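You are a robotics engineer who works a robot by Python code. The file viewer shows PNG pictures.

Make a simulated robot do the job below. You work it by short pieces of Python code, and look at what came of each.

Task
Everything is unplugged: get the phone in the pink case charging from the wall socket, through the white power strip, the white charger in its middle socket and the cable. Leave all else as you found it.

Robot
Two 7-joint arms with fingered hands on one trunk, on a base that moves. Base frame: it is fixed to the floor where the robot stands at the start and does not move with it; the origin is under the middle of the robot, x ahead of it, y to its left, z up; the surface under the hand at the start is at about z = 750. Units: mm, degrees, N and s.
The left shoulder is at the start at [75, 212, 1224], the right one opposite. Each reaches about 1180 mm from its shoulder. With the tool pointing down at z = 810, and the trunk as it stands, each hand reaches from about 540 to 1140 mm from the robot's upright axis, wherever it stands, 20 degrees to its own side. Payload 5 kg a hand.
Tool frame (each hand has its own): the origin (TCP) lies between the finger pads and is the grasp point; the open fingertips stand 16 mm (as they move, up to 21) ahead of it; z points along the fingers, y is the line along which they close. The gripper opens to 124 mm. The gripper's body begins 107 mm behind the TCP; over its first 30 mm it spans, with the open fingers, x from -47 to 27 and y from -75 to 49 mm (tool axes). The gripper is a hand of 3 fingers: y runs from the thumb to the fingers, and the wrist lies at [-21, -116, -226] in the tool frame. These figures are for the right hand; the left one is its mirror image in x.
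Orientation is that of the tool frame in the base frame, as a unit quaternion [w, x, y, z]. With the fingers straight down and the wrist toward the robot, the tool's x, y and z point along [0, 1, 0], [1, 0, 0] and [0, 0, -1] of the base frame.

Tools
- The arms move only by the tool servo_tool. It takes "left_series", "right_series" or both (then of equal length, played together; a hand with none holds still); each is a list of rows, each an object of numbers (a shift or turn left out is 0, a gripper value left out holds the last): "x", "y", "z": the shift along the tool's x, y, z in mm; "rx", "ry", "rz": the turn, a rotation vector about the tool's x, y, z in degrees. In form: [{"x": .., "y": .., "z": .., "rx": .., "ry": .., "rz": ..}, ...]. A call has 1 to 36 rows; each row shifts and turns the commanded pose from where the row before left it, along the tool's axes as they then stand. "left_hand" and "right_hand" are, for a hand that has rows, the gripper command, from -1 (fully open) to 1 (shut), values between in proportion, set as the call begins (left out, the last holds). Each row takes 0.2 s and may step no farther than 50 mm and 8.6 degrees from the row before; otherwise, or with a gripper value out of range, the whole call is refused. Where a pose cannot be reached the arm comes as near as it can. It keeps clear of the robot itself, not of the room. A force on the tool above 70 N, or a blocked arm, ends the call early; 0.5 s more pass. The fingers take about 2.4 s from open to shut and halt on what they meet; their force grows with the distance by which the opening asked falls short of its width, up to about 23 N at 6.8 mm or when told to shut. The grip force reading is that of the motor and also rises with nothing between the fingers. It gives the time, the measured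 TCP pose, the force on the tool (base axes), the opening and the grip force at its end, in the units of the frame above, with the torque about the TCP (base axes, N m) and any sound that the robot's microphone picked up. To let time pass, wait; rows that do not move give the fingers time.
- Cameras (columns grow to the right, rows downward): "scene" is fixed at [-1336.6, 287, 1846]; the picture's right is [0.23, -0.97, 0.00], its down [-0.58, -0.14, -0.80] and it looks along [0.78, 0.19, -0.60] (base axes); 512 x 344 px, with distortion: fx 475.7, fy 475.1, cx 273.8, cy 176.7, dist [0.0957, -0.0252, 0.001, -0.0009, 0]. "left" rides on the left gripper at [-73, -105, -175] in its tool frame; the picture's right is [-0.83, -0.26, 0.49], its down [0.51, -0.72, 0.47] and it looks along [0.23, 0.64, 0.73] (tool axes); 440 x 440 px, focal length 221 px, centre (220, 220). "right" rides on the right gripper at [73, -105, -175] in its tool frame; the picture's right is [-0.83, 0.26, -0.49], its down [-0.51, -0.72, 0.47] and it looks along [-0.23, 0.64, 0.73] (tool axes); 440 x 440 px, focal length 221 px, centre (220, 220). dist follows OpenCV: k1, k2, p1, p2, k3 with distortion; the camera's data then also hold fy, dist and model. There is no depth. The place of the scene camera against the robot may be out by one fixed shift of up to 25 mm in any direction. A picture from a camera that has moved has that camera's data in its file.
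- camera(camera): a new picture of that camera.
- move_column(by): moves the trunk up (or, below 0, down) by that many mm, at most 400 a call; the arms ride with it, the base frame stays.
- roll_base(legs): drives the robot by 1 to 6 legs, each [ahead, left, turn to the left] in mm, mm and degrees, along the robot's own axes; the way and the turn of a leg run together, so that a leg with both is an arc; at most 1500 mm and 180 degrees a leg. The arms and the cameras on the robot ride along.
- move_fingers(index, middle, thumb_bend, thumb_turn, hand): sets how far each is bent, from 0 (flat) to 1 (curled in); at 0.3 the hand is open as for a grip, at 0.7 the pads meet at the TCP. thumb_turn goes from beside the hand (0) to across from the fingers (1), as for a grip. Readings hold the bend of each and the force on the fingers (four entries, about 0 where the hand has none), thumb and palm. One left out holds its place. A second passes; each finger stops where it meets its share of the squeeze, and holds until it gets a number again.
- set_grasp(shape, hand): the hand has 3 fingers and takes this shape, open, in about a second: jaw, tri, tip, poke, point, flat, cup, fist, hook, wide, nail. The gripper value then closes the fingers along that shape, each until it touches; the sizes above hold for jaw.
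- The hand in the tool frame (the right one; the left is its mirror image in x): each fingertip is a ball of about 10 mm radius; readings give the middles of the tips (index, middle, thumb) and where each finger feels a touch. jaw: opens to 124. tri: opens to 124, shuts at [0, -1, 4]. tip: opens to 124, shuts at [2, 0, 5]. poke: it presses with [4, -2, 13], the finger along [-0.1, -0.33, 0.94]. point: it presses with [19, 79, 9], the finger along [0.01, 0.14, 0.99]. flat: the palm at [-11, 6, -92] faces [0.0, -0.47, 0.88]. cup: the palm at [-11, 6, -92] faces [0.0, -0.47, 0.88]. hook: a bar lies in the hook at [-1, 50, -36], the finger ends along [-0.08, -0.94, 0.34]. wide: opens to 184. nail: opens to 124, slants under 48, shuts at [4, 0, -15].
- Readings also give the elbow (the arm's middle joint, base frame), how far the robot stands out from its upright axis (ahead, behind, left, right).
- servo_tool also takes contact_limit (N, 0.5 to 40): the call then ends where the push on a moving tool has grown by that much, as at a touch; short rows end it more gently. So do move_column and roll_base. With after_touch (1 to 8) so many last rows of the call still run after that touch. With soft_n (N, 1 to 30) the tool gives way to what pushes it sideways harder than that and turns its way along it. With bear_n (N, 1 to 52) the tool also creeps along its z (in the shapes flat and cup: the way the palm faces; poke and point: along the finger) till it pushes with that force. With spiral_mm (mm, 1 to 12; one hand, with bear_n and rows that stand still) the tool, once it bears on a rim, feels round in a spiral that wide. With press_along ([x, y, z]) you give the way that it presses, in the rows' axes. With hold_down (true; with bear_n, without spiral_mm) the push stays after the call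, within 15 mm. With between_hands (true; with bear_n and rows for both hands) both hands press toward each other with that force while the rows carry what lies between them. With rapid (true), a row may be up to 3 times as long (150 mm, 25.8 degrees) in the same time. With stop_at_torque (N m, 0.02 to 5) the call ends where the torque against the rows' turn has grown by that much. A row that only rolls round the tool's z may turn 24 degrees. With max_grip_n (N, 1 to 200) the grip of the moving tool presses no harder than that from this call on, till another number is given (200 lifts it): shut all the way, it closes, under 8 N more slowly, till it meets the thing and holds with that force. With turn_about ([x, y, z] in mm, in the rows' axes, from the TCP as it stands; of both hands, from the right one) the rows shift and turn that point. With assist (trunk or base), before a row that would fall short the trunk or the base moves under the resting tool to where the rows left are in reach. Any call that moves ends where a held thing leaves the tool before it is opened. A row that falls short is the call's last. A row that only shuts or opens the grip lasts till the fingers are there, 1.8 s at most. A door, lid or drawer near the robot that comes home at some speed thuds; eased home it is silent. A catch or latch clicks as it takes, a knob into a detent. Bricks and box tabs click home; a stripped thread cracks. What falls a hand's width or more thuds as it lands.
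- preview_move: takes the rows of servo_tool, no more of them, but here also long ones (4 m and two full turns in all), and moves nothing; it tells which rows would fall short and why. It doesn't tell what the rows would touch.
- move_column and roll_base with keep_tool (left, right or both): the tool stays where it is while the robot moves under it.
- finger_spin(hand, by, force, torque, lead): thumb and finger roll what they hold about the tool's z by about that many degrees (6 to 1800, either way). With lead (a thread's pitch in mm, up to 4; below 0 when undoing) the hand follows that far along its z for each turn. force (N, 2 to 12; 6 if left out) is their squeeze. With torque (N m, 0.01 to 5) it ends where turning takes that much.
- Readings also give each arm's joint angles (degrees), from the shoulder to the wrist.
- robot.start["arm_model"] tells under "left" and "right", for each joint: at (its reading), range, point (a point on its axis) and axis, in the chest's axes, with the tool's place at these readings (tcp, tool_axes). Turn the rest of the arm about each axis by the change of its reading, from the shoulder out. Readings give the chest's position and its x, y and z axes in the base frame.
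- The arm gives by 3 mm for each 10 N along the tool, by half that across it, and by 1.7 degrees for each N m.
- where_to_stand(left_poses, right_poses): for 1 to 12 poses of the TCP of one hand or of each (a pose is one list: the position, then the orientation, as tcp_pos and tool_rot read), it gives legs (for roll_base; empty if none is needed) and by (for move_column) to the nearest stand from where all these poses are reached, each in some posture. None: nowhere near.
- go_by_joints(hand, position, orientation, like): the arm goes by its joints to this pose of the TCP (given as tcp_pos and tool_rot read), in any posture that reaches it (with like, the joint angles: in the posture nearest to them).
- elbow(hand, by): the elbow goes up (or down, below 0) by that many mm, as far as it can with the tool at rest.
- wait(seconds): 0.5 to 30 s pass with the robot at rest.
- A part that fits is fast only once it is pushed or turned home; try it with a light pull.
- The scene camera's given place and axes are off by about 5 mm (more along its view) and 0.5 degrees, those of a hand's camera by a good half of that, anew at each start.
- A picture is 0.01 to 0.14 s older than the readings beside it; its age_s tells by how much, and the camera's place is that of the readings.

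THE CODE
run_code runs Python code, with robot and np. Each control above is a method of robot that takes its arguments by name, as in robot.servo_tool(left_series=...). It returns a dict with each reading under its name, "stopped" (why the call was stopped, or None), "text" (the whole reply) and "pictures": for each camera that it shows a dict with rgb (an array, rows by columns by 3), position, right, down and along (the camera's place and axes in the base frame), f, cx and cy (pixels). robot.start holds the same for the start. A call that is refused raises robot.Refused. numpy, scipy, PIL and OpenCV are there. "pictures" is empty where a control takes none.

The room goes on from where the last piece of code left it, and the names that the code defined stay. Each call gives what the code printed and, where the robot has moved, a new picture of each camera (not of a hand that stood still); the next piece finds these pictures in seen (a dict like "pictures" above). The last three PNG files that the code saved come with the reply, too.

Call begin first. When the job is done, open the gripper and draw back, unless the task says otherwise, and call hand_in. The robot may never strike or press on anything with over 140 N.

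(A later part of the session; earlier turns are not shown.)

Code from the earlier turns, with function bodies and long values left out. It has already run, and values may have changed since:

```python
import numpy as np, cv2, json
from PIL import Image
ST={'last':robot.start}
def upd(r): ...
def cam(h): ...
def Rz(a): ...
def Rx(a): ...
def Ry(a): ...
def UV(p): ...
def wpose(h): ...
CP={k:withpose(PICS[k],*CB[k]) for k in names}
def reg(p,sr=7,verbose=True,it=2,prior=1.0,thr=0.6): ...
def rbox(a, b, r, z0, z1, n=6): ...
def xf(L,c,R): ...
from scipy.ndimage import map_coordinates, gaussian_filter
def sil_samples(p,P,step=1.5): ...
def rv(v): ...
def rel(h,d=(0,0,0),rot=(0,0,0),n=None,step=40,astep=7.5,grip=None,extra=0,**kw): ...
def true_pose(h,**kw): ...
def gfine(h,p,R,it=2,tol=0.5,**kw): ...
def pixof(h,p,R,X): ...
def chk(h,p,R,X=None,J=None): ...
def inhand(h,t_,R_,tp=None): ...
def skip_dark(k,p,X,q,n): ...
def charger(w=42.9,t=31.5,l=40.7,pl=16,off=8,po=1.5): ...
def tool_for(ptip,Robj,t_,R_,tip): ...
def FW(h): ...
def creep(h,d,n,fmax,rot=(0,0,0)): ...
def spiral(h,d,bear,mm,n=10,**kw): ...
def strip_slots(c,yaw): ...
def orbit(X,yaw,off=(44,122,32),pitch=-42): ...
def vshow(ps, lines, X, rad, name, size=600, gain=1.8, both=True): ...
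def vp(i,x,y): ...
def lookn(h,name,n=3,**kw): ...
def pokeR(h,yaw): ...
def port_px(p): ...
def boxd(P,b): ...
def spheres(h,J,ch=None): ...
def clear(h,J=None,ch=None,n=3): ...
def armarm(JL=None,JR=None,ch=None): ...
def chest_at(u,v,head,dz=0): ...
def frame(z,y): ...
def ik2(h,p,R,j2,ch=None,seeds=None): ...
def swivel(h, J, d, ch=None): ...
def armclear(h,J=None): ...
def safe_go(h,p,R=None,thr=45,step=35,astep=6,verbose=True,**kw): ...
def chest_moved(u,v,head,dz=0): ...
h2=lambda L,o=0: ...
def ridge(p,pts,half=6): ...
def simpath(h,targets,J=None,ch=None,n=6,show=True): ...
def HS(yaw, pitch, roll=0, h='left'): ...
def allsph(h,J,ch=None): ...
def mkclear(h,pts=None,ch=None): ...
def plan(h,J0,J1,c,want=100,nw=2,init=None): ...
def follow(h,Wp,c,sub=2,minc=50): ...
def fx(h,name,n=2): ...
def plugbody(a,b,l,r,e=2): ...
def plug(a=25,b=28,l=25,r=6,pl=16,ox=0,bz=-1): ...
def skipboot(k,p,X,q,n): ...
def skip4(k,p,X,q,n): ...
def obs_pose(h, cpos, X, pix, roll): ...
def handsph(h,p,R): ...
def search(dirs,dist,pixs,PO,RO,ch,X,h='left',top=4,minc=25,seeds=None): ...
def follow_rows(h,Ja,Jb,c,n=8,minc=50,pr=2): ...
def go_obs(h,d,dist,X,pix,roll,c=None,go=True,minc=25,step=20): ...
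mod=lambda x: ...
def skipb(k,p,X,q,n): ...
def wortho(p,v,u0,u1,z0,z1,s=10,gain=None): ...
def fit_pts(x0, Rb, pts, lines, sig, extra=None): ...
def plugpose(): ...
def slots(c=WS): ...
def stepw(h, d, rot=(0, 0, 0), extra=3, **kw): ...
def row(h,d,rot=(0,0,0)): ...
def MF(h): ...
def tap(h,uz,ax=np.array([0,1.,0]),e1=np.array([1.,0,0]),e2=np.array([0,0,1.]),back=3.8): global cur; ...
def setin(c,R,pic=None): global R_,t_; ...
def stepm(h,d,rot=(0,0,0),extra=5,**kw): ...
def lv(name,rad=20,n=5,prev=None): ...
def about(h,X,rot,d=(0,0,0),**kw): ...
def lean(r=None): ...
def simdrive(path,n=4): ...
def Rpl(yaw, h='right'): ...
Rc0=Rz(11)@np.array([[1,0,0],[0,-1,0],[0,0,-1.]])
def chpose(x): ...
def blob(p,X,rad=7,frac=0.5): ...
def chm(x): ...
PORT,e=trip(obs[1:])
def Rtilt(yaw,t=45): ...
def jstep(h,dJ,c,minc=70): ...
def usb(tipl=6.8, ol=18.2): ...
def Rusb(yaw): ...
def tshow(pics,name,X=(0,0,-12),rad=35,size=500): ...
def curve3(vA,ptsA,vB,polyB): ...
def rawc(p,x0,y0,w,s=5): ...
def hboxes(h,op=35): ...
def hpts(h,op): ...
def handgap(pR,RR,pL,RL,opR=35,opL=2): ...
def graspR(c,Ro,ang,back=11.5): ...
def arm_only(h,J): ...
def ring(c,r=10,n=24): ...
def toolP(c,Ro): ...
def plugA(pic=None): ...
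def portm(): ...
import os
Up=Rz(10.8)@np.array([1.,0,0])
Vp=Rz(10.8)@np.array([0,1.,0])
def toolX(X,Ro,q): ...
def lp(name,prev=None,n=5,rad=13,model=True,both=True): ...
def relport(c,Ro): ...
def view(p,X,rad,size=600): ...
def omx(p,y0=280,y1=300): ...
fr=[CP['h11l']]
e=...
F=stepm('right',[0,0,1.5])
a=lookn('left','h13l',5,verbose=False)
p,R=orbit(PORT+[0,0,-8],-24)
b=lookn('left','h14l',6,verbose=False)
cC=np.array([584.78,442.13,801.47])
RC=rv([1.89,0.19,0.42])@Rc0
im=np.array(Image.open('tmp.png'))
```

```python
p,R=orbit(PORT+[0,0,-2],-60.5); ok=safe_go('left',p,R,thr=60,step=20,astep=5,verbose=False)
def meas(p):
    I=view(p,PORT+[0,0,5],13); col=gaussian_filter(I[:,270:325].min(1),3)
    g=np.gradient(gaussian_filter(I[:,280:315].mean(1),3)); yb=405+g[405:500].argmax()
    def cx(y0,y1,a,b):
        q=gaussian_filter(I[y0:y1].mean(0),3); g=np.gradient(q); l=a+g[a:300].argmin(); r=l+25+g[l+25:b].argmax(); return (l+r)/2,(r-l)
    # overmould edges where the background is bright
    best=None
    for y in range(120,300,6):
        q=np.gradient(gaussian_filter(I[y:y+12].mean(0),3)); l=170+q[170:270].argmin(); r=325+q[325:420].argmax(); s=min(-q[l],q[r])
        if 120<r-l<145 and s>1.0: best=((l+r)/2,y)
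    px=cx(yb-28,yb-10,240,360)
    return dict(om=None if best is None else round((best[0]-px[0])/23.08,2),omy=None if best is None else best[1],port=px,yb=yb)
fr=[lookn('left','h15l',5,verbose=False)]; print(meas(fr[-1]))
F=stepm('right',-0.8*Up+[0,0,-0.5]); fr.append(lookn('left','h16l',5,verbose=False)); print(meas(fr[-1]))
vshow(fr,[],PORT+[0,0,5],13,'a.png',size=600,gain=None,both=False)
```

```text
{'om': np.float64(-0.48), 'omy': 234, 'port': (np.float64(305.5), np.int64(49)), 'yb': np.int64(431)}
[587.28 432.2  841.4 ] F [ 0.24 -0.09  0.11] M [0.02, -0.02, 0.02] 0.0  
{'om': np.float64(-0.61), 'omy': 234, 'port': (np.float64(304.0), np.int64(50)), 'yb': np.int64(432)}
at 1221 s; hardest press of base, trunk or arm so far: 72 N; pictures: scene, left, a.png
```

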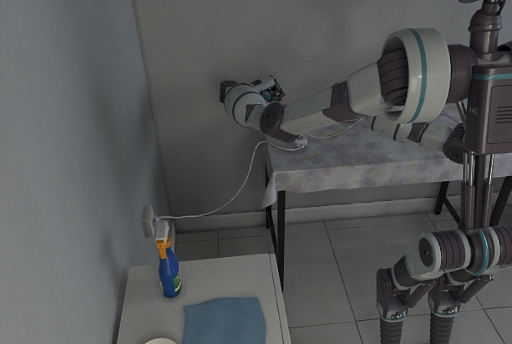

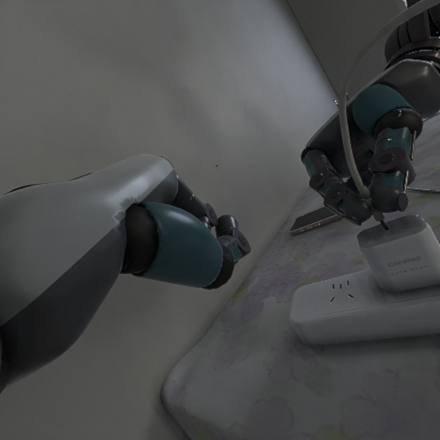

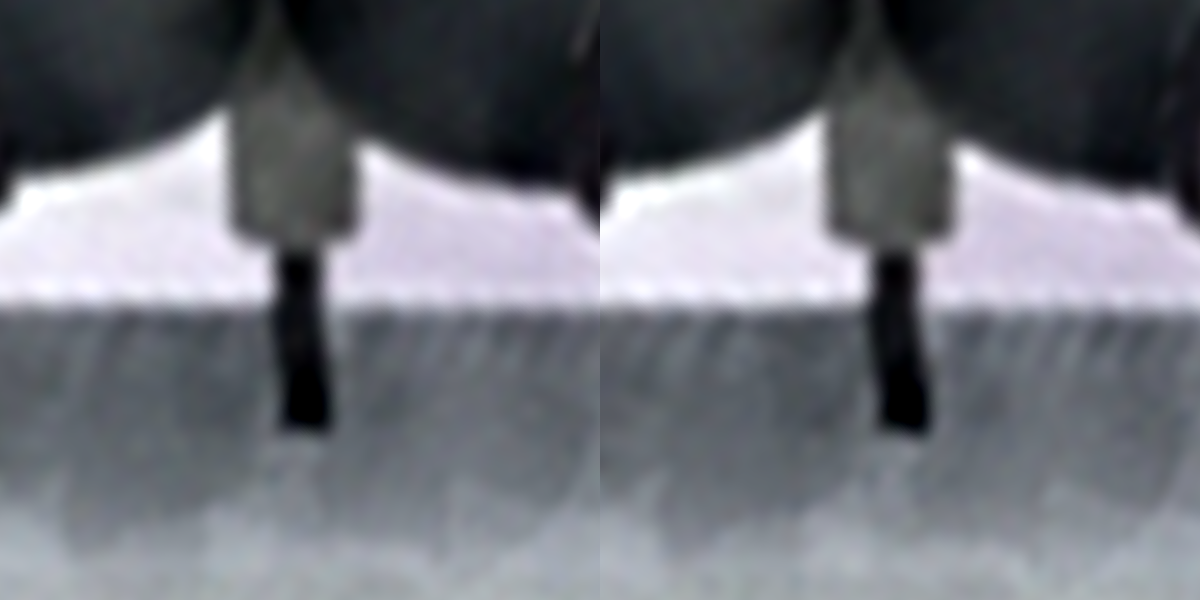

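```python
fr=[CP['h16l']]; m=meas(fr[-1])
for i in range(9):
    e=(m['om'] if m['om'] is not None else -0.2)+0.2
    F=stepm('right',np.clip(e,-0.5,0.5)*Up*0.7*(abs(e)>0.12)+[0,0,-0.5 if abs(e)<0.45 else -0.15]); fr.append(lookn('left','h17l',4,verbose=False)); m=meas(fr[-1]); print('     ',m)
    if F[2]>1.3: break
vshow(fr[-6:],[],PORT+[0,0,5],13,'a.png',size=300,gain=None,both=False)
```

```text
[586.58 432.88 840.9 ] F [-0.05 -0.16  0.24] M [0.03, -0.04, 0.02] 0.0  
      {'om': np.float64(-0.54), 'omy': 258, 'port': (np.float64(304.5), np.int64(51)), 'yb': np.int64(433)}
[585.8  432.21 839.9 ] F [0.54 0.11 0.84] M [-0.01, -0.02, 0.02] 0.0  
      {'om': np.float64(-0.15), 'omy': 276, 'port': (np.float64(312.0), np.int64(48)), 'yb': np.int64(427)}
[585.72 432.57 839.3 ] F [0.25 0.23 1.71] M [-0.0, -0.01, -0.01] 0.0  
      {'om': np.float64(-0.06), 'omy': 288, 'port': (np.float64(313.0), np.int64(44)), 'yb': np.int64(436)}
at 1228 s; hardest press of base, trunk or arm so far: 72 N; pictures: scene, a.png
```

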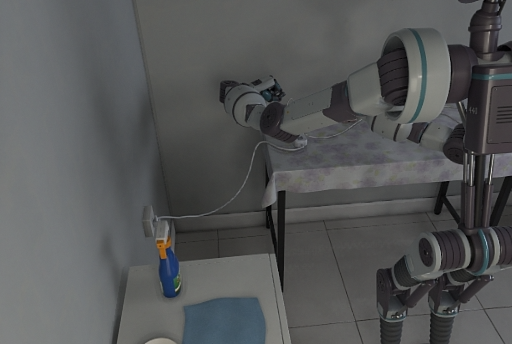

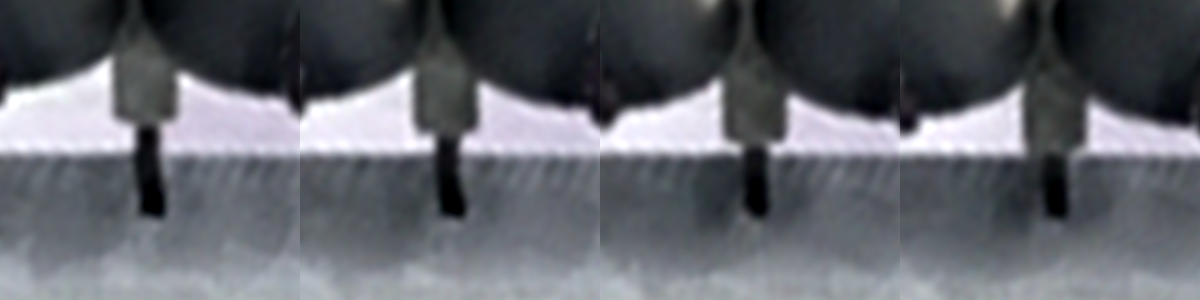

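```python
def sh(p):
    I=view(p,PORT+[0,0,5],13); g=np.gradient(gaussian_filter(I[:,298:322].mean(1),3)); return int(270+g[270:420].argmin())
fr=[CP['h17l']]; print(sh(fr[-1]))
for i in range(6):
    F=stepm('right',0.5*Vp+[0,0,-0.3 if F[2]<1.2 else 0]); fr.append(lookn('left','h18l',4,verbose=False)); print('     ',meas(fr[-1]),sh(fr[-1]))
    if sh(fr[-1])>340 or F[2]>4 or F[1]<-2: break
vshow(fr[-6:],[],PORT+[0,0,5],13,'a.png',size=300,gain=None,both=False)
```

```text
308
[585.72 432.57 839.3 ] F [0.38 0.2  2.04] M [0.01, -0.04, -0.01] 0.0  
      {'om': np.float64(-0.13), 'omy': 282, 'port': (np.float64(311.5), np.int64(43)), 'yb': np.int64(436)} 304
[586.4  433.27 840.2 ] F [-0.17 -0.06  1.04] M [-0.01, -0.01, -0.01] 0.0  
      {'om': np.float64(-0.09), 'omy': 294, 'port': (np.float64(309.0), np.int64(44)), 'yb': np.int64(438)} 313
[585.19 432.87 839.2 ] F [-0.13 -0.63 -0.09] M [-0.05, -0.01, 0.01] 0.0  
      {'om': np.float64(-0.26), 'omy': 282, 'port': (np.float64(306.5), np.int64(47)), 'yb': np.int64(436)} 316
[586.17 434.64 838.6 ] F [-0.15 -1.17  0.89] M [-0.01, 0.03, 0.05] 0.0  
      {'om': np.float64(-0.3), 'omy': 294, 'port': (np.float64(306.5), np.int64(45)), 'yb': np.int64(443)} 333
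[586.17 434.64 838.6 ] F [-0.13 -1.04  1.29] M [-0.03, -0.02, 0.0] 0.0  
      {'om': np.float64(-0.28), 'omy': 294, 'port': (np.float64(306.0), np.int64(42)), 'yb': np.int64(441)} 327
[585.56 435.29 840.2 ] F [-0.02 -0.76  0.77] M [-0.02, 0.02, 0.0] 0.0  
      {'om': np.float64(-0.19), 'omy': 294, 'port': (np.float64(319.5), np.int64(45)), 'yb': np.int64(450)} 336
at 1236 s; hardest press of base, trunk or arm so far: 72 N; pictures: scene, a.png
```

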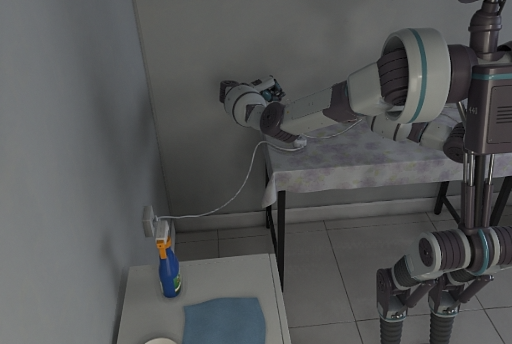

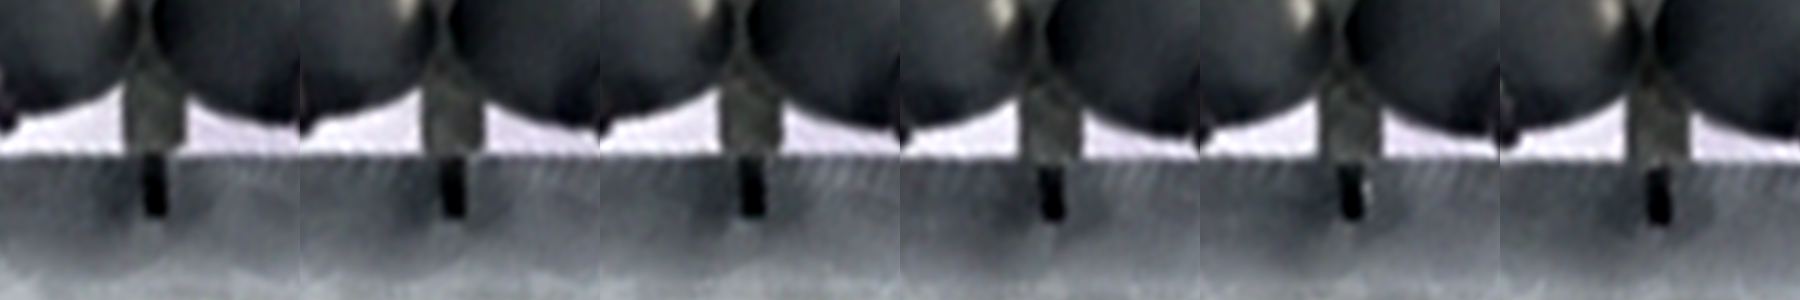

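```python
fr=[CP['h18l']]
for i in range(7):
    F=stepm('right',np.array([np.clip(F[0]*0.2,-0.2,0.2),np.clip((F[1]+0.3)*0.3,-0.3,0.3),-0.7])); fr.append(lookn('left','h19l',4,verbose=False)); m=meas(fr[-1]); print('     ',m['port'],m['yb'],sh(fr[-1]),m['yb']-sh(fr[-1]))
    if F[2]>5: break
vshow(fr[-6:],[],PORT+[0,0,5],13,'a.png',size=300,gain=None,both=False)
```

```text
[585.07 434.83 838.6 ] F [ 0.37 -0.72  1.56] M [0.01, -0.0, 0.0] 0.0  
      (np.float64(315.0), np.int64(48)) 456 345 111
[585.   434.65 838.4 ] F [ 0.44 -0.22  3.  ] M [-0.02, -0.0, -0.01] 0.0  
      (np.float64(314.5), np.int64(49)) 452 345 107
[584.77 435.48 837.4 ] F [ 0.29 -0.45  3.66] M [-0.01, -0.02, 0.0] 0.0  
      (np.float64(314.5), np.int64(55)) 456 361 95
[585.2  435.21 837.2 ] F [-0.04 -0.19  4.45] M [0.0, -0.04, -0.01] 0.0  
      (np.float64(311.5), np.int64(49)) 455 359 96
[585.11 435.24 836.9 ] F [ 0.45 -0.24  5.15] M [0.02, 0.0, 0.0] 0.0  
      (np.float64(312.5), np.int64(51)) 457 363 94
at 1242 s; hardest press of base, trunk or arm so far: 72 N; pictures: scene, a.png
```

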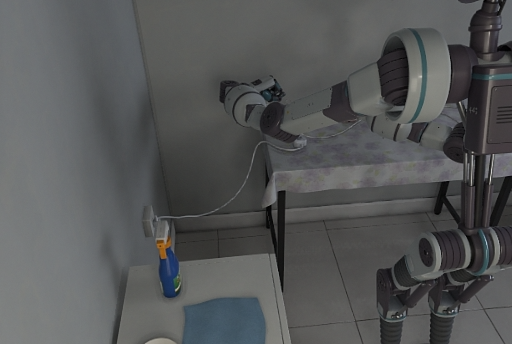

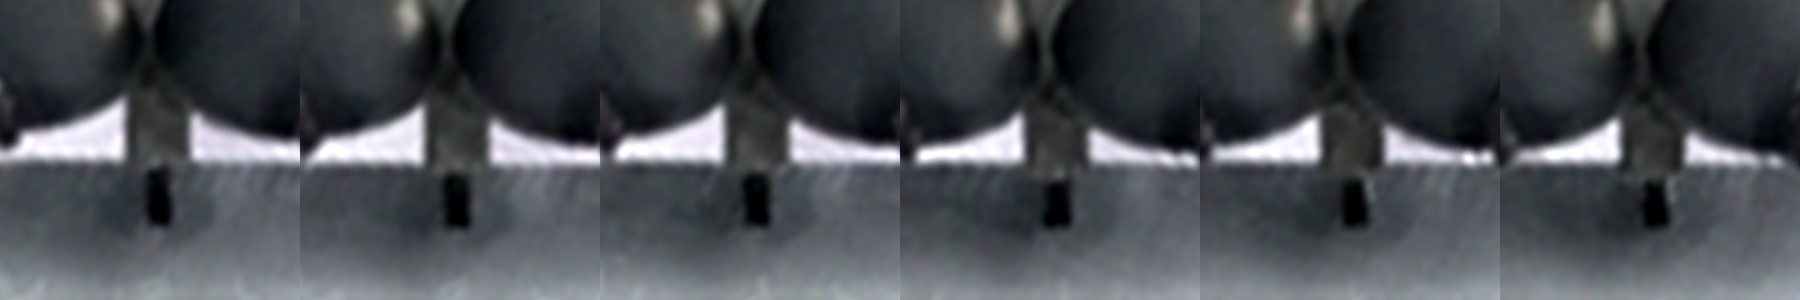

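```python
p,R=orbit(PORT+[0,0,-12],-28); ok=safe_go('left',p,R,thr=60,step=20,astep=5,verbose=False); print(clear('left'),FW('right'))
b=lookn('left','h20l',6,verbose=False)
v2=vshow([CP['h19l'],b],xf(usb(),PORT+[0,0,5],np.c_[Vp,Up,[0,0,-1.]]),PORT+[0,0,14],21,'a.png',size=600,gain=None,both=True)
```

```text
[(115, 'charger', 'hand'), (115, 'strip', 'cam'), (121, 'table', 'hand')] [0.78 0.67 3.8 ]
at 1246 s; hardest press of base, trunk or arm so far: 72 N; pictures: scene, left, a.png
```

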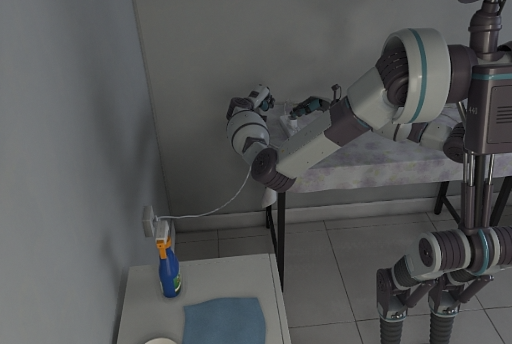

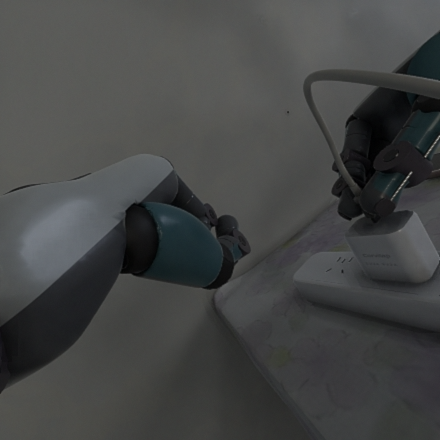

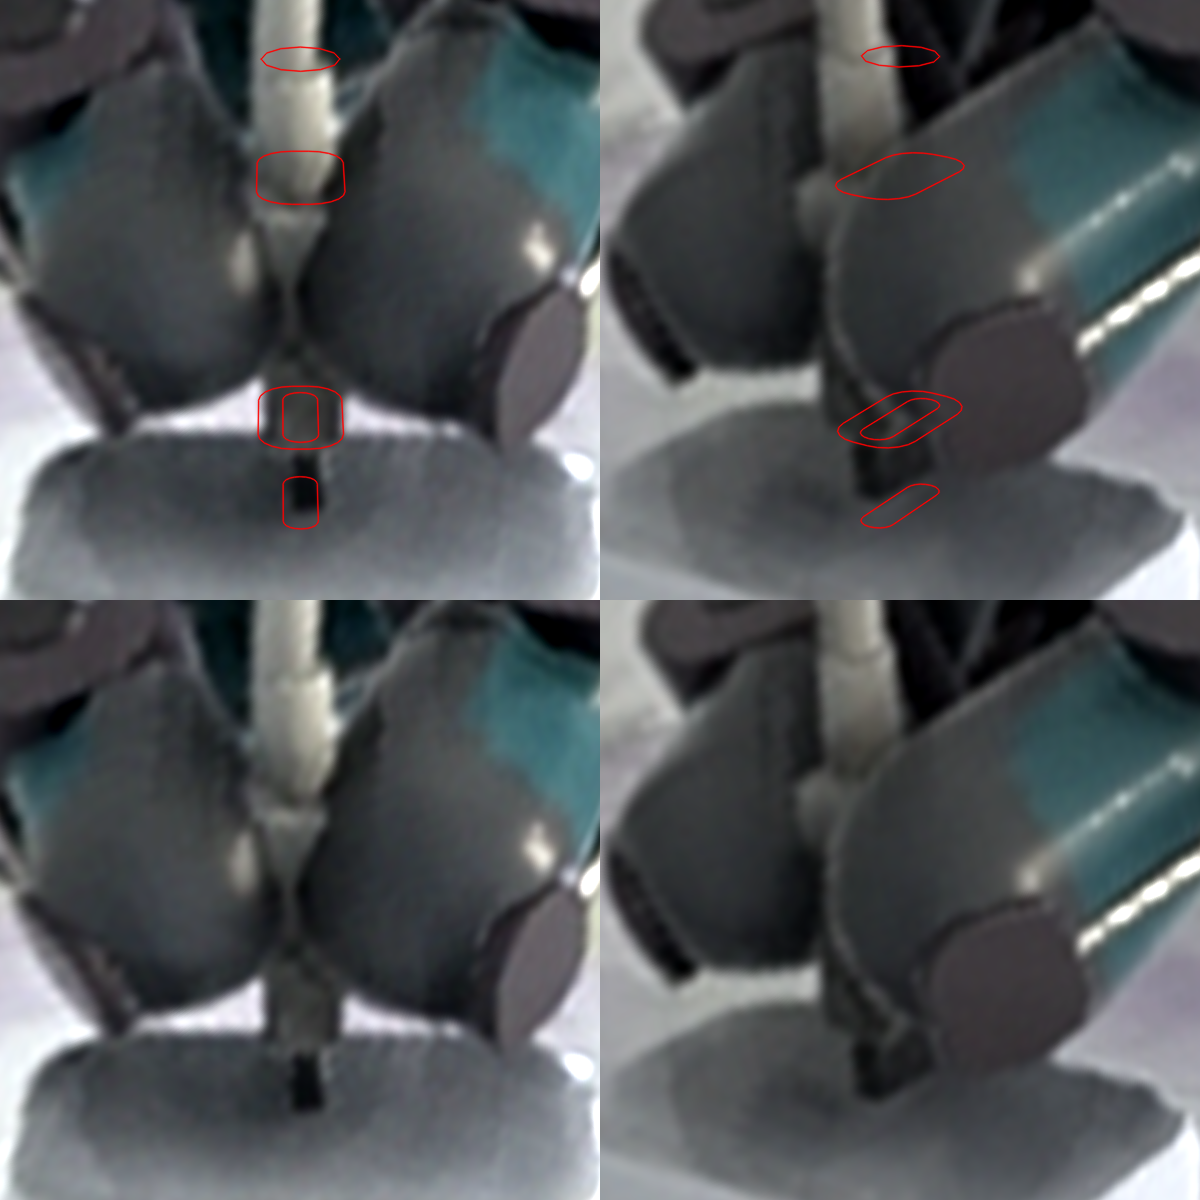

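```python
F=about('right',PORT,3.5*Up+(-2.0)*Vp,(0,0,-0.3),extra=4)
fr=[CP['h20l'],lookn('left','h21l',4,verbose=False)]
for i in range(10):
    F=stepm('right',np.array([np.clip(F[0]*0.2,-0.2,0.2),np.clip(F[1]*0.2,-0.3,0.3),-1.0])); 
    if i%2 or F[2]>11: fr.append(lookn('left','h21l',4,verbose=False))
    if F[2]>11: break
r=ST['last']; print(r['right_fingertips'],r['right_finger forces'],r.get('right_touch'))
vshow(fr[:2]+fr[2:][-2:],[],PORT+[0,0,12],21,'a.png',size=450,gain=None,both=False)
```

```text
[585.71 435.13 837.9 ] F [0.98 0.38 4.87] M [0.02, -0.01, 0.0] 0.0  
[585.56 435.29 837.6 ] F [1.04 0.12 5.67] M [0.0, 0.01, 0.01] 0.3  
[585.8  433.07 838.  ] F [1.12 0.68 7.35] M [0.03, -0.0, 0.02] 0.3  
[586.05 433.19 837.7 ] F [1.02 0.15 7.88] M [0.02, -0.01, -0.02] 0.4  
[585.12 434.71 835.9 ] F [ 0.94  0.21 10.54] M [0.06, 0.02, 0.02] 0.3  
[587.09 435.68 836.6 ] F [-0.23  0.29 11.29] M [0.05, 0.04, -0.02] 0.3  
[[6.4, 8.1, 5.2], [-12.6, -2.7, -71.6], [3.1, -11.0, 3.2]] [20.6, 0.1, 0.1, 0.1, 20.6, 0.1] [[5.0, 1.7, 5.2], None, [4.2, -4.5, 4.2]]
at 1254 s; hardest press of base, trunk or arm so far: 72 N; pictures: scene, right, a.png
```

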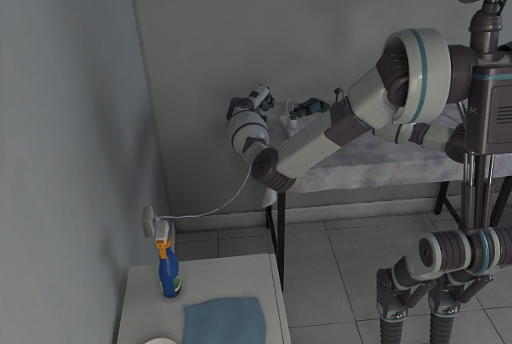

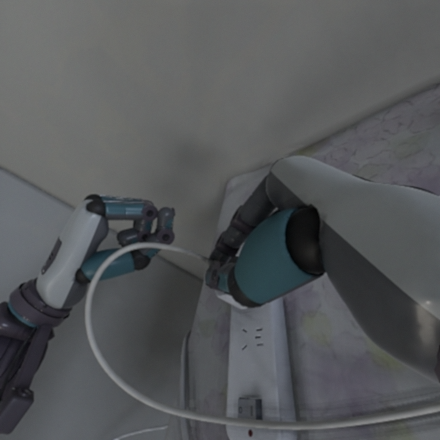

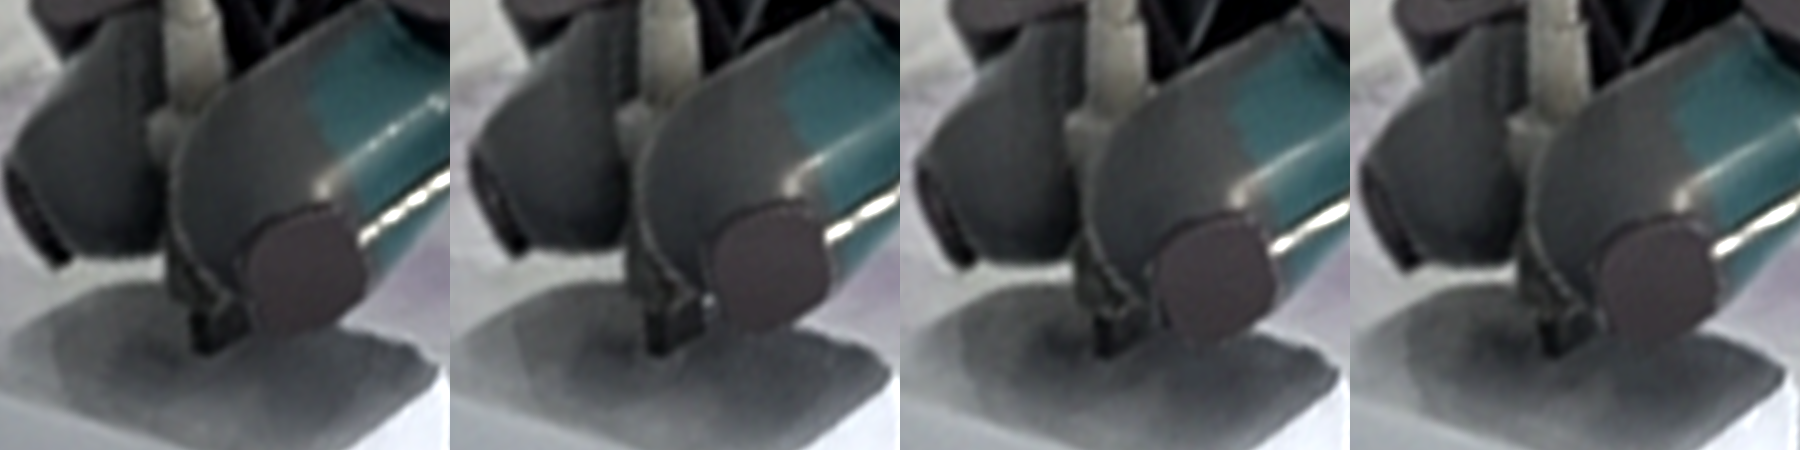

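```python
fr=[CP['h21l']]
for i in range(10):
    F=stepm('right',np.array([np.clip(F[0]*0.2,-0.2,0.2),np.clip(F[1]*0.2,-0.3,0.3),-1.0])); r=ST['last']; print('     ',r['right_fingertips'][0],r['right_fingertips'][2])
    if i%2 or F[2]>19: fr.append(lookn('left','h22l',4,verbose=False))
    if F[2]>19 or r['right_fingertips'][0][0]>11: break
vshow(fr[:1]+fr[1:][-3:],[],PORT+[0,0,12],21,'a.png',size=450,gain=None,both=False)
```

```text
[587.09 435.68 836.6 ] F [ 0.01  0.32 11.08] M [0.05, 0.0, -0.03] 0.3  
      [6.4, 8.1, 5.2] [3.1, -11.0, 3.2]
[585.16 435.65 834.5 ] F [ 0.95  0.85 13.02] M [0.06, 0.01, -0.01] 0.3  
      [6.4, 8.1, 5.2] [3.1, -11.0, 3.2]
[585.13 435.88 834.  ] F [ 0.95  0.72 14.43] M [0.07, -0.02, -0.01] 0.3  
      [6.4, 8.1, 5.2] [3.1, -11.0, 3.2]
[586.08 435.84 834.3 ] F [ 0.69  0.08 15.9 ] M [0.06, -0.01, 0.02] 0.0  
      [6.0, 6.7, 5.1] [3.1, -11.0, 3.2]
[586.65 434.78 834.4 ] F [ 0.17  0.51 16.22] M [0.06, 0.02, -0.02] 0.0  
      [6.0, 6.7, 5.1] [2.5, -10.9, 4.0]
[586.6  435.22 834.  ] F [ 0.49  0.29 17.9 ] M [0.09, 0.0, 0.0] 0.0  
      [6.0, 6.7, 5.1] [2.5, -10.9, 4.0]
[587.52 435.41 833.8 ] F [-0.2   0.23 18.51] M [0.09, -0.0, 0.0] 0.0  
      [6.0, 6.7, 5.1] [2.5, -10.9, 4.0]
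[587.52 435.41 833.8 ] F [-0.4   0.08 19.1 ] M [0.05, 0.04, 0.03] 0.0  
      [6.0, 6.7, 5.1] [2.5, -10.9, 4.0]
at 1264 s; hardest press of base, trunk or arm so far: 72 N; pictures: scene, a.png
```

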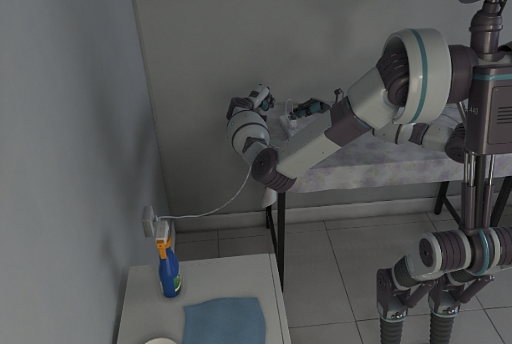

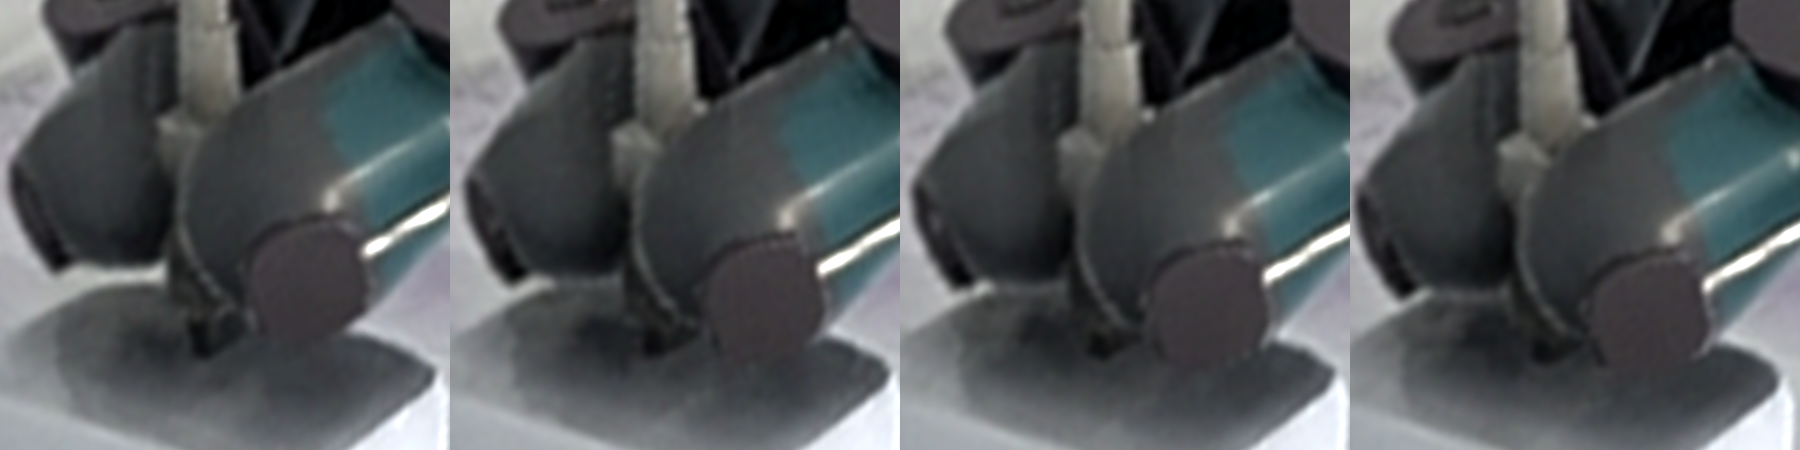

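```python
p,R=orbit(PORT+[0,0,-22],-60.5); ok=safe_go('left',p,R,thr=60,step=20,astep=5,verbose=False); print(clear('left'),FW('right'))
fr=[lookn('left','h23l',5,verbose=False)]
for i in range(9):
    F=stepm('right',np.array([np.clip(F[0]*0.2,-0.2,0.2),np.clip(F[1]*0.2,-0.3,0.3),-1.0])); r=ST['last']; print('     ',r['right_fingertips'][0],r['right_fingertips'][2],r['right_finger forces'])
    if i%3==2 or F[2]>25.5: fr.append(lookn('left','h24l',5,verbose=False))
    if F[2]>25.5 or r['right_fingertips'][0][0]>11: break
vshow(fr[:1]+fr[1:][-2:],[],PORT+[0,0,9],19,'a.png',size=600,gain=None,both=False)
```

```text
[(94, 'strip', 'hand'), (98, 'charger', 'hand'), (107, 'table', 'hand')] [-1.68  1.8  12.5 ]
[585.27 437.96 829.2 ] F [-1.77  3.92 13.16] M [0.09, 0.07, 0.05] 0.4  
      [6.0, 6.7, 5.1] [4.2, -11.5, 4.6] [21.1, 0.0, 0.0, 0.1, 23.7, 0.1]
[584.55 436.31 832.5 ] F [ 0.01  0.66 19.74] M [0.36, 0.02, -0.05] 0.4  
      [5.7, 5.9, 5.3] [5.5, -11.3, 4.2] [37.3, 0.0, 0.0, 0.0, 31.8, 0.1]
[584.37 436.69 832.6 ] F [-0.11  0.45 20.8 ] M [0.34, 0.02, -0.03] 0.4  
      [5.7, 5.9, 5.3] [5.5, -11.3, 4.2] [38.0, 0.1, 0.0, 0.0, 31.7, 0.1]
[586.2  436.44 832.  ] F [-1.29  0.47 22.37] M [0.39, 0.02, 0.0] 0.4  
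      [5.7, 5.9, 5.3] [5.5, -11.3, 4.2] [38.1, 0.0, 0.0, 0.1, 32.2, 0.0]
[585.83 436.04 831.8 ] F [-0.18  0.53 23.48] M [0.37, 0.04, 0.0] 0.4  
      [5.7, 5.9, 5.3] [5.5, -11.3, 4.2] [39.3, 0.1, 0.0, 0.0, 32.2, 0.1]
[585.53 434.66 832.2 ] F [-0.71 -0.07 25.74] M [0.4, -0.01, 0.01] 0.4  
      [7.0, 6.0, 4.5] [5.5, -11.3, 4.2] [40.3, 0.0, 0.0, 0.1, 32.7, 0.0]
at 1278 s; hardest press of base, trunk or arm so far: 72 N; pictures: scene, left, a.png
```

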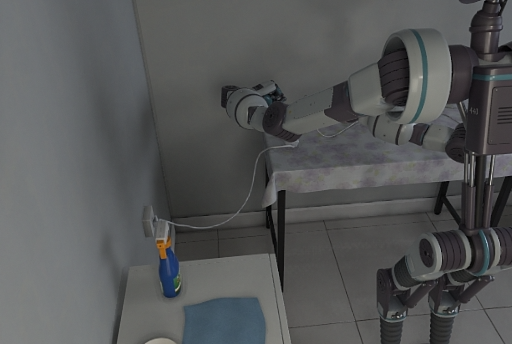

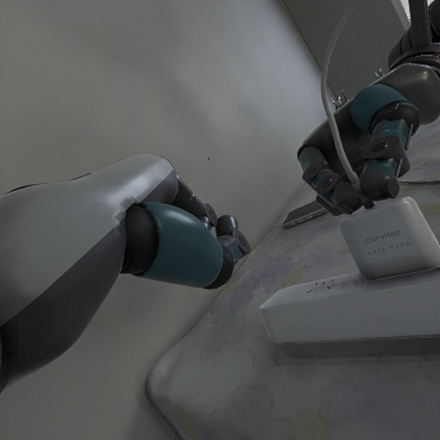

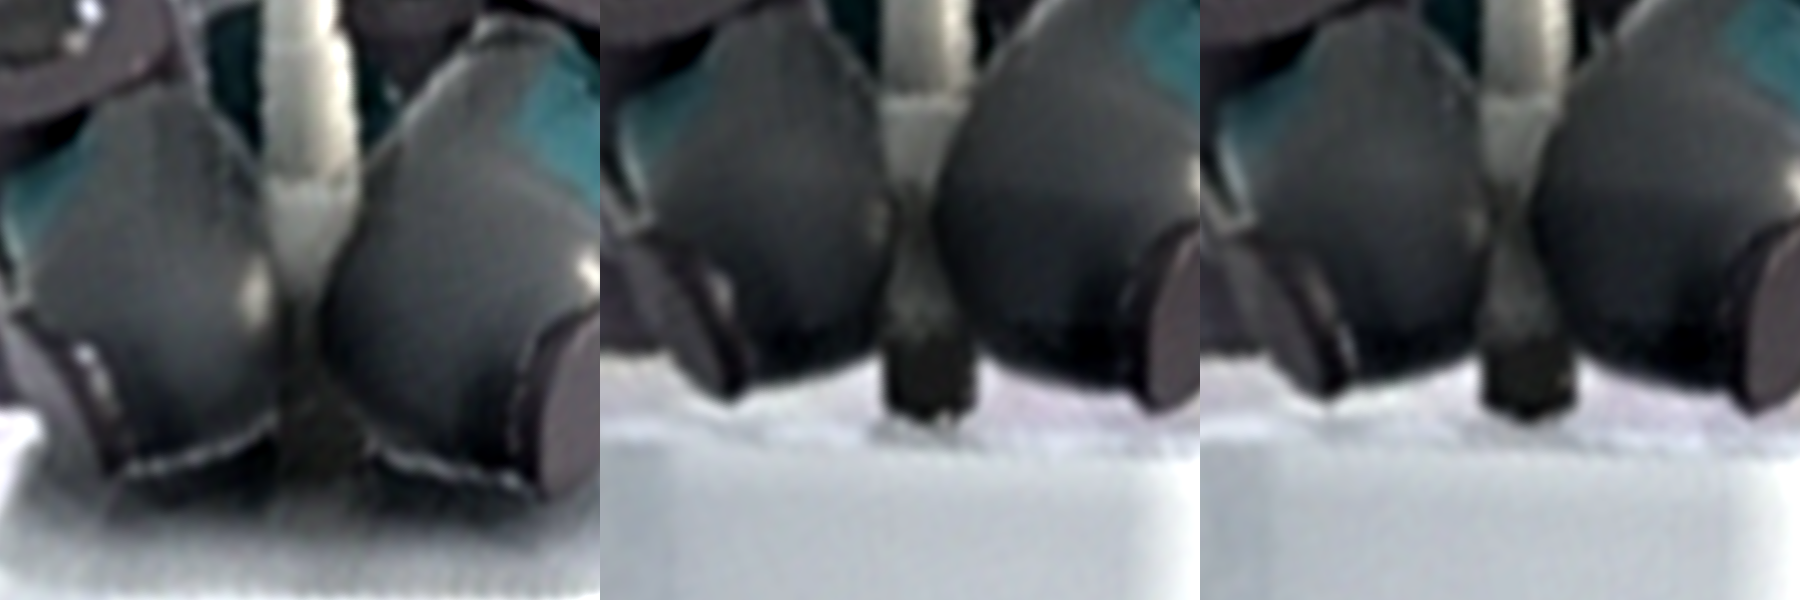

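```python
a=CP['h24l']; b=fx('right','h24r',3); print(wpose('right'),lean())
def stripm(c=(572.5,436.5,765),yaw=10.9,roll=0):
    R=Rz(yaw)@Rx(roll); return xf(rbox(225,54,13,-15,15),c,R)
vshow([CP['h23l'],a],xf(charger(po=2.9)[:2],cC,RC)+stripm(),(600,440,795),85,'a.png',size=750,gain=None,both=False)
Image.fromarray(np.clip(cv2.resize(b['rgb'],None,fx=2.2,fy=2.2,interpolation=cv2.INTER_CUBIC)*1.5,0,255).astype(np.uint8)).save('b.png')
```

```text
(array([585.53, 434.66, 832.2 ]), array([[ 0.11,  0.99, -0.06],
       [ 0.31,  0.03,  0.95],
       [ 0.95, -0.12, -0.3 ]])) ['hardest press of base, trunk or arm so far: 72 N']
at 1278 s; hardest press of base, trunk or arm so far: 72 N; pictures: a.png, b.png
```

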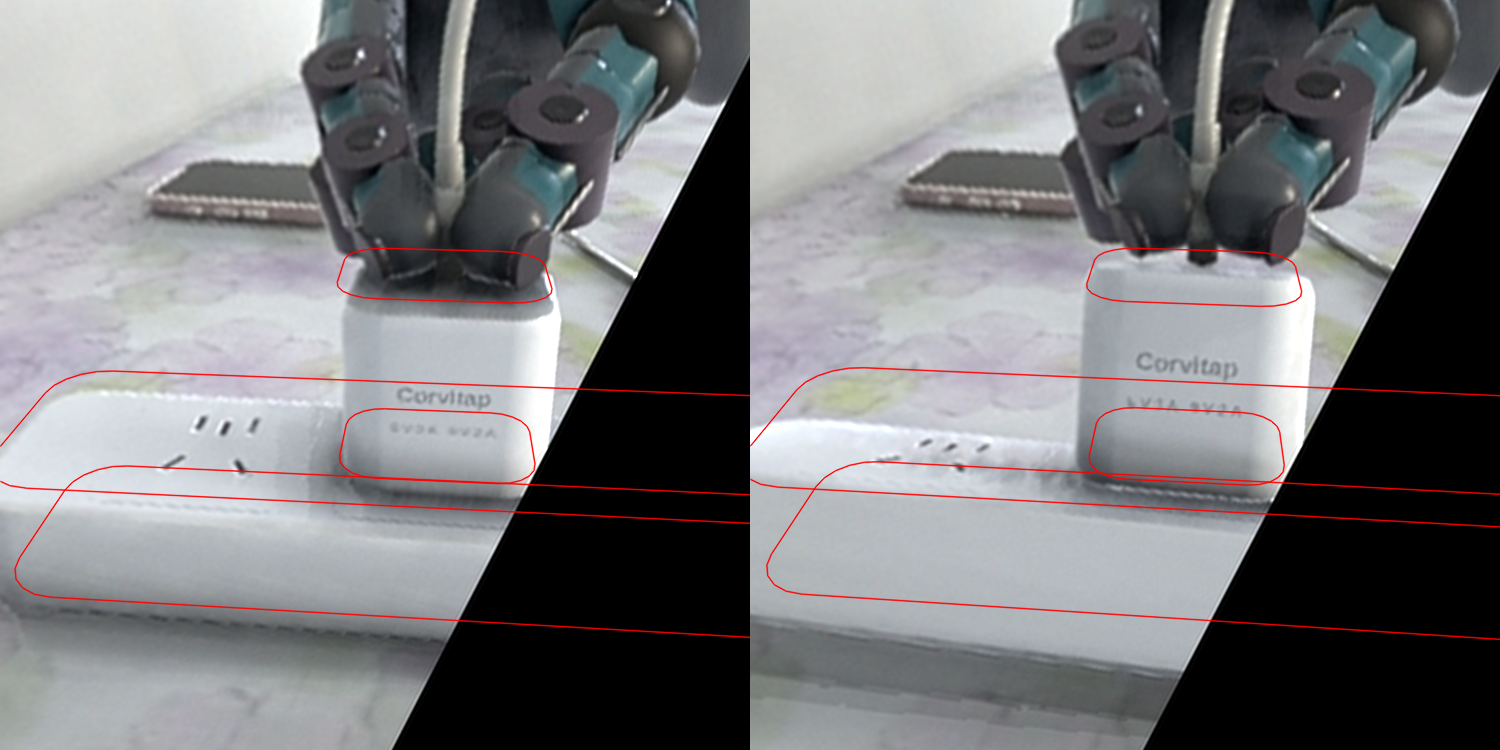

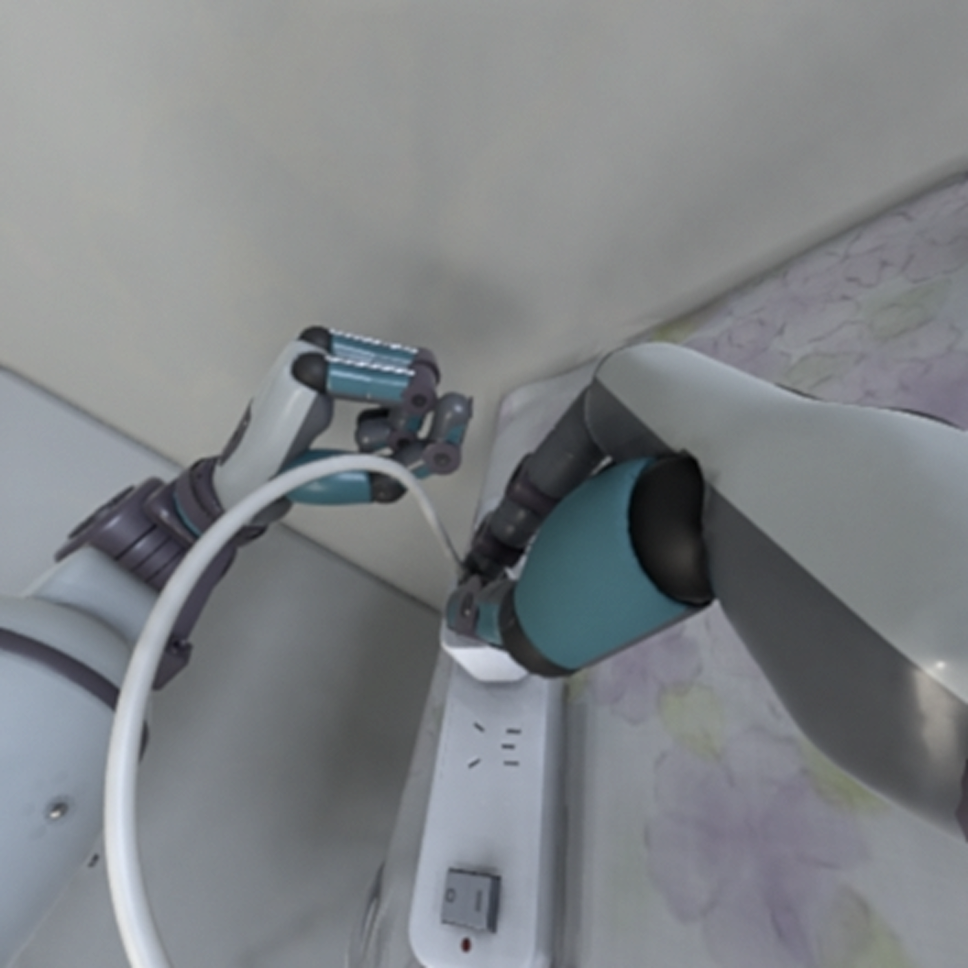

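```python
r=upd(robot.wait(seconds=1.0)); print(MF('left'),MF('right'),UV(r['right_moment']),lean())
for l in spheres('left',r['left_joint angles'])[8:]: print(l[0].round(),l[1],l[2])
s=cam('scene')['rgb'].astype(np.float32); s=(s+cam('scene')['rgb']+cam('scene')['rgb'])/3
Image.fromarray(np.clip(cv2.resize(s[70:250,130:360],None,fx=5,fy=5,interpolation=cv2.INTER_CUBIC)*1.7,0,255).astype(np.uint8)).save('a.png')
```

```text
[-0.12 -0.17  0.05] [-0.71 -0.16 25.51] [0.42 0.07 0.03] ['hardest press of base, trunk or arm so far: 72 N']
[ 210.  532. 1024.] 62 fore
[ 267.  555. 1009.] 62 fore
[324. 579. 994.] 62 fore
[381. 602. 979.] 62 fore
[438. 626. 965.] 62 fore
[495. 649. 950.] 62 fore
[552. 673. 935.] 62 fore
[609. 696. 920.] 62 fore
[ 210.  532. 1024.] 72 elbow
[608. 696. 921.] 55 wrist
[637. 634. 914.] 45 hand
[671. 564. 910.] 50 hand
[547. 613. 890.] 25 cam
[567. 644. 901.] 20 cam
at 1279 s; hardest press of base, trunk or arm so far: 72 N; pictures: scene, a.png
```

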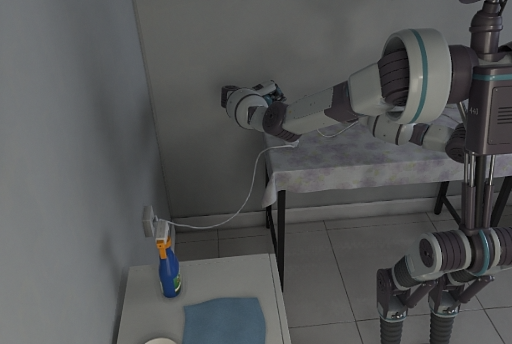

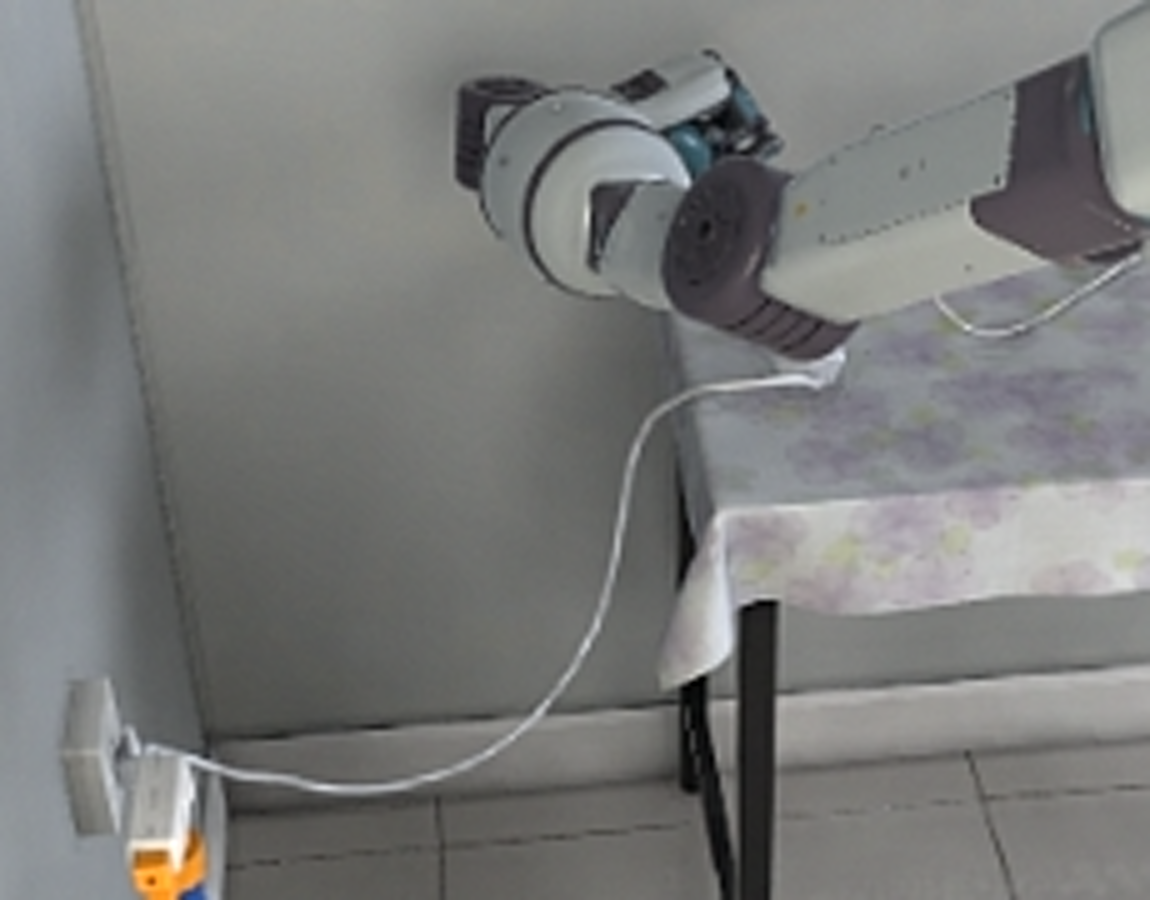

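```python
F=MF('right'); fr=[CP['h24l']]
for i in range(12):
    F=stepm('right',np.array([np.clip(F[0]*0.3,-0.6,0.6),np.clip(F[1]*0.4,-1,1),min(3.0,max(0.8,F[2]*0.2))]),extra=4)
    if F[2]<2.5: break
r=ST['last']; print(r['right_fingertips'],r['right_finger forces'])
fr.append(lookn('left','h25l',4,verbose=False))
vshow(fr,[],(595,445,800),70,'a.png',size=650,gain=None,both=False)
```

```text
[585.2  435.21 832.4 ] F [-0.37  0.66 20.6 ] M [0.34, 0.0, -0.02] 0.4  
[585.72 436.3  831.8 ] F [-1.78  0.61 15.31] M [0.26, 0.0, 0.0] 0.4  
[585.36 435.9  832.  ] F [ 0.42  0.89 12.22] M [0.19, 0.07, -0.04] 0.3  
[585.56 436.46 832.3 ] F [-0.91  0.77  9.42] M [0.18, 0.04, -0.02] 0.3  
[585.19 437.46 831.8 ] F [0.67 1.16 6.21] M [0.09, 0.07, 0.0] 0.3  
[586.19 438.15 834.2 ] F [0.25 1.07 4.96] M [0.16, -0.04, -0.02] 0.0  
[584.58 438.11 835.1 ] F [-0.31  0.71  5.92] M [0.13, 0.05, 0.03] 0.0  
[584.21 437.71 835.1 ] F [0.59 1.12 4.12] M [0.12, -0.03, -0.02] 0.0  
[584.42 438.27 835.3 ] F [-0.4   0.91  3.24] M [0.08, -0.04, 0.03] 0.0  
[585.13 438.44 834.4 ] F [-0.29  1.18  0.86] M [-0.0, -0.01, -0.05] 0.0  
[[4.3, 7.1, 4.5], [-12.6, -2.7, -71.6], [2.4, -11.1, 4.3]] [15.7, 0.1, 0.1, 0.1, 13.6, 0.1]
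at 1292 s; hardest press of base, trunk or arm so far: 72 N; pictures: scene, right, a.png
```

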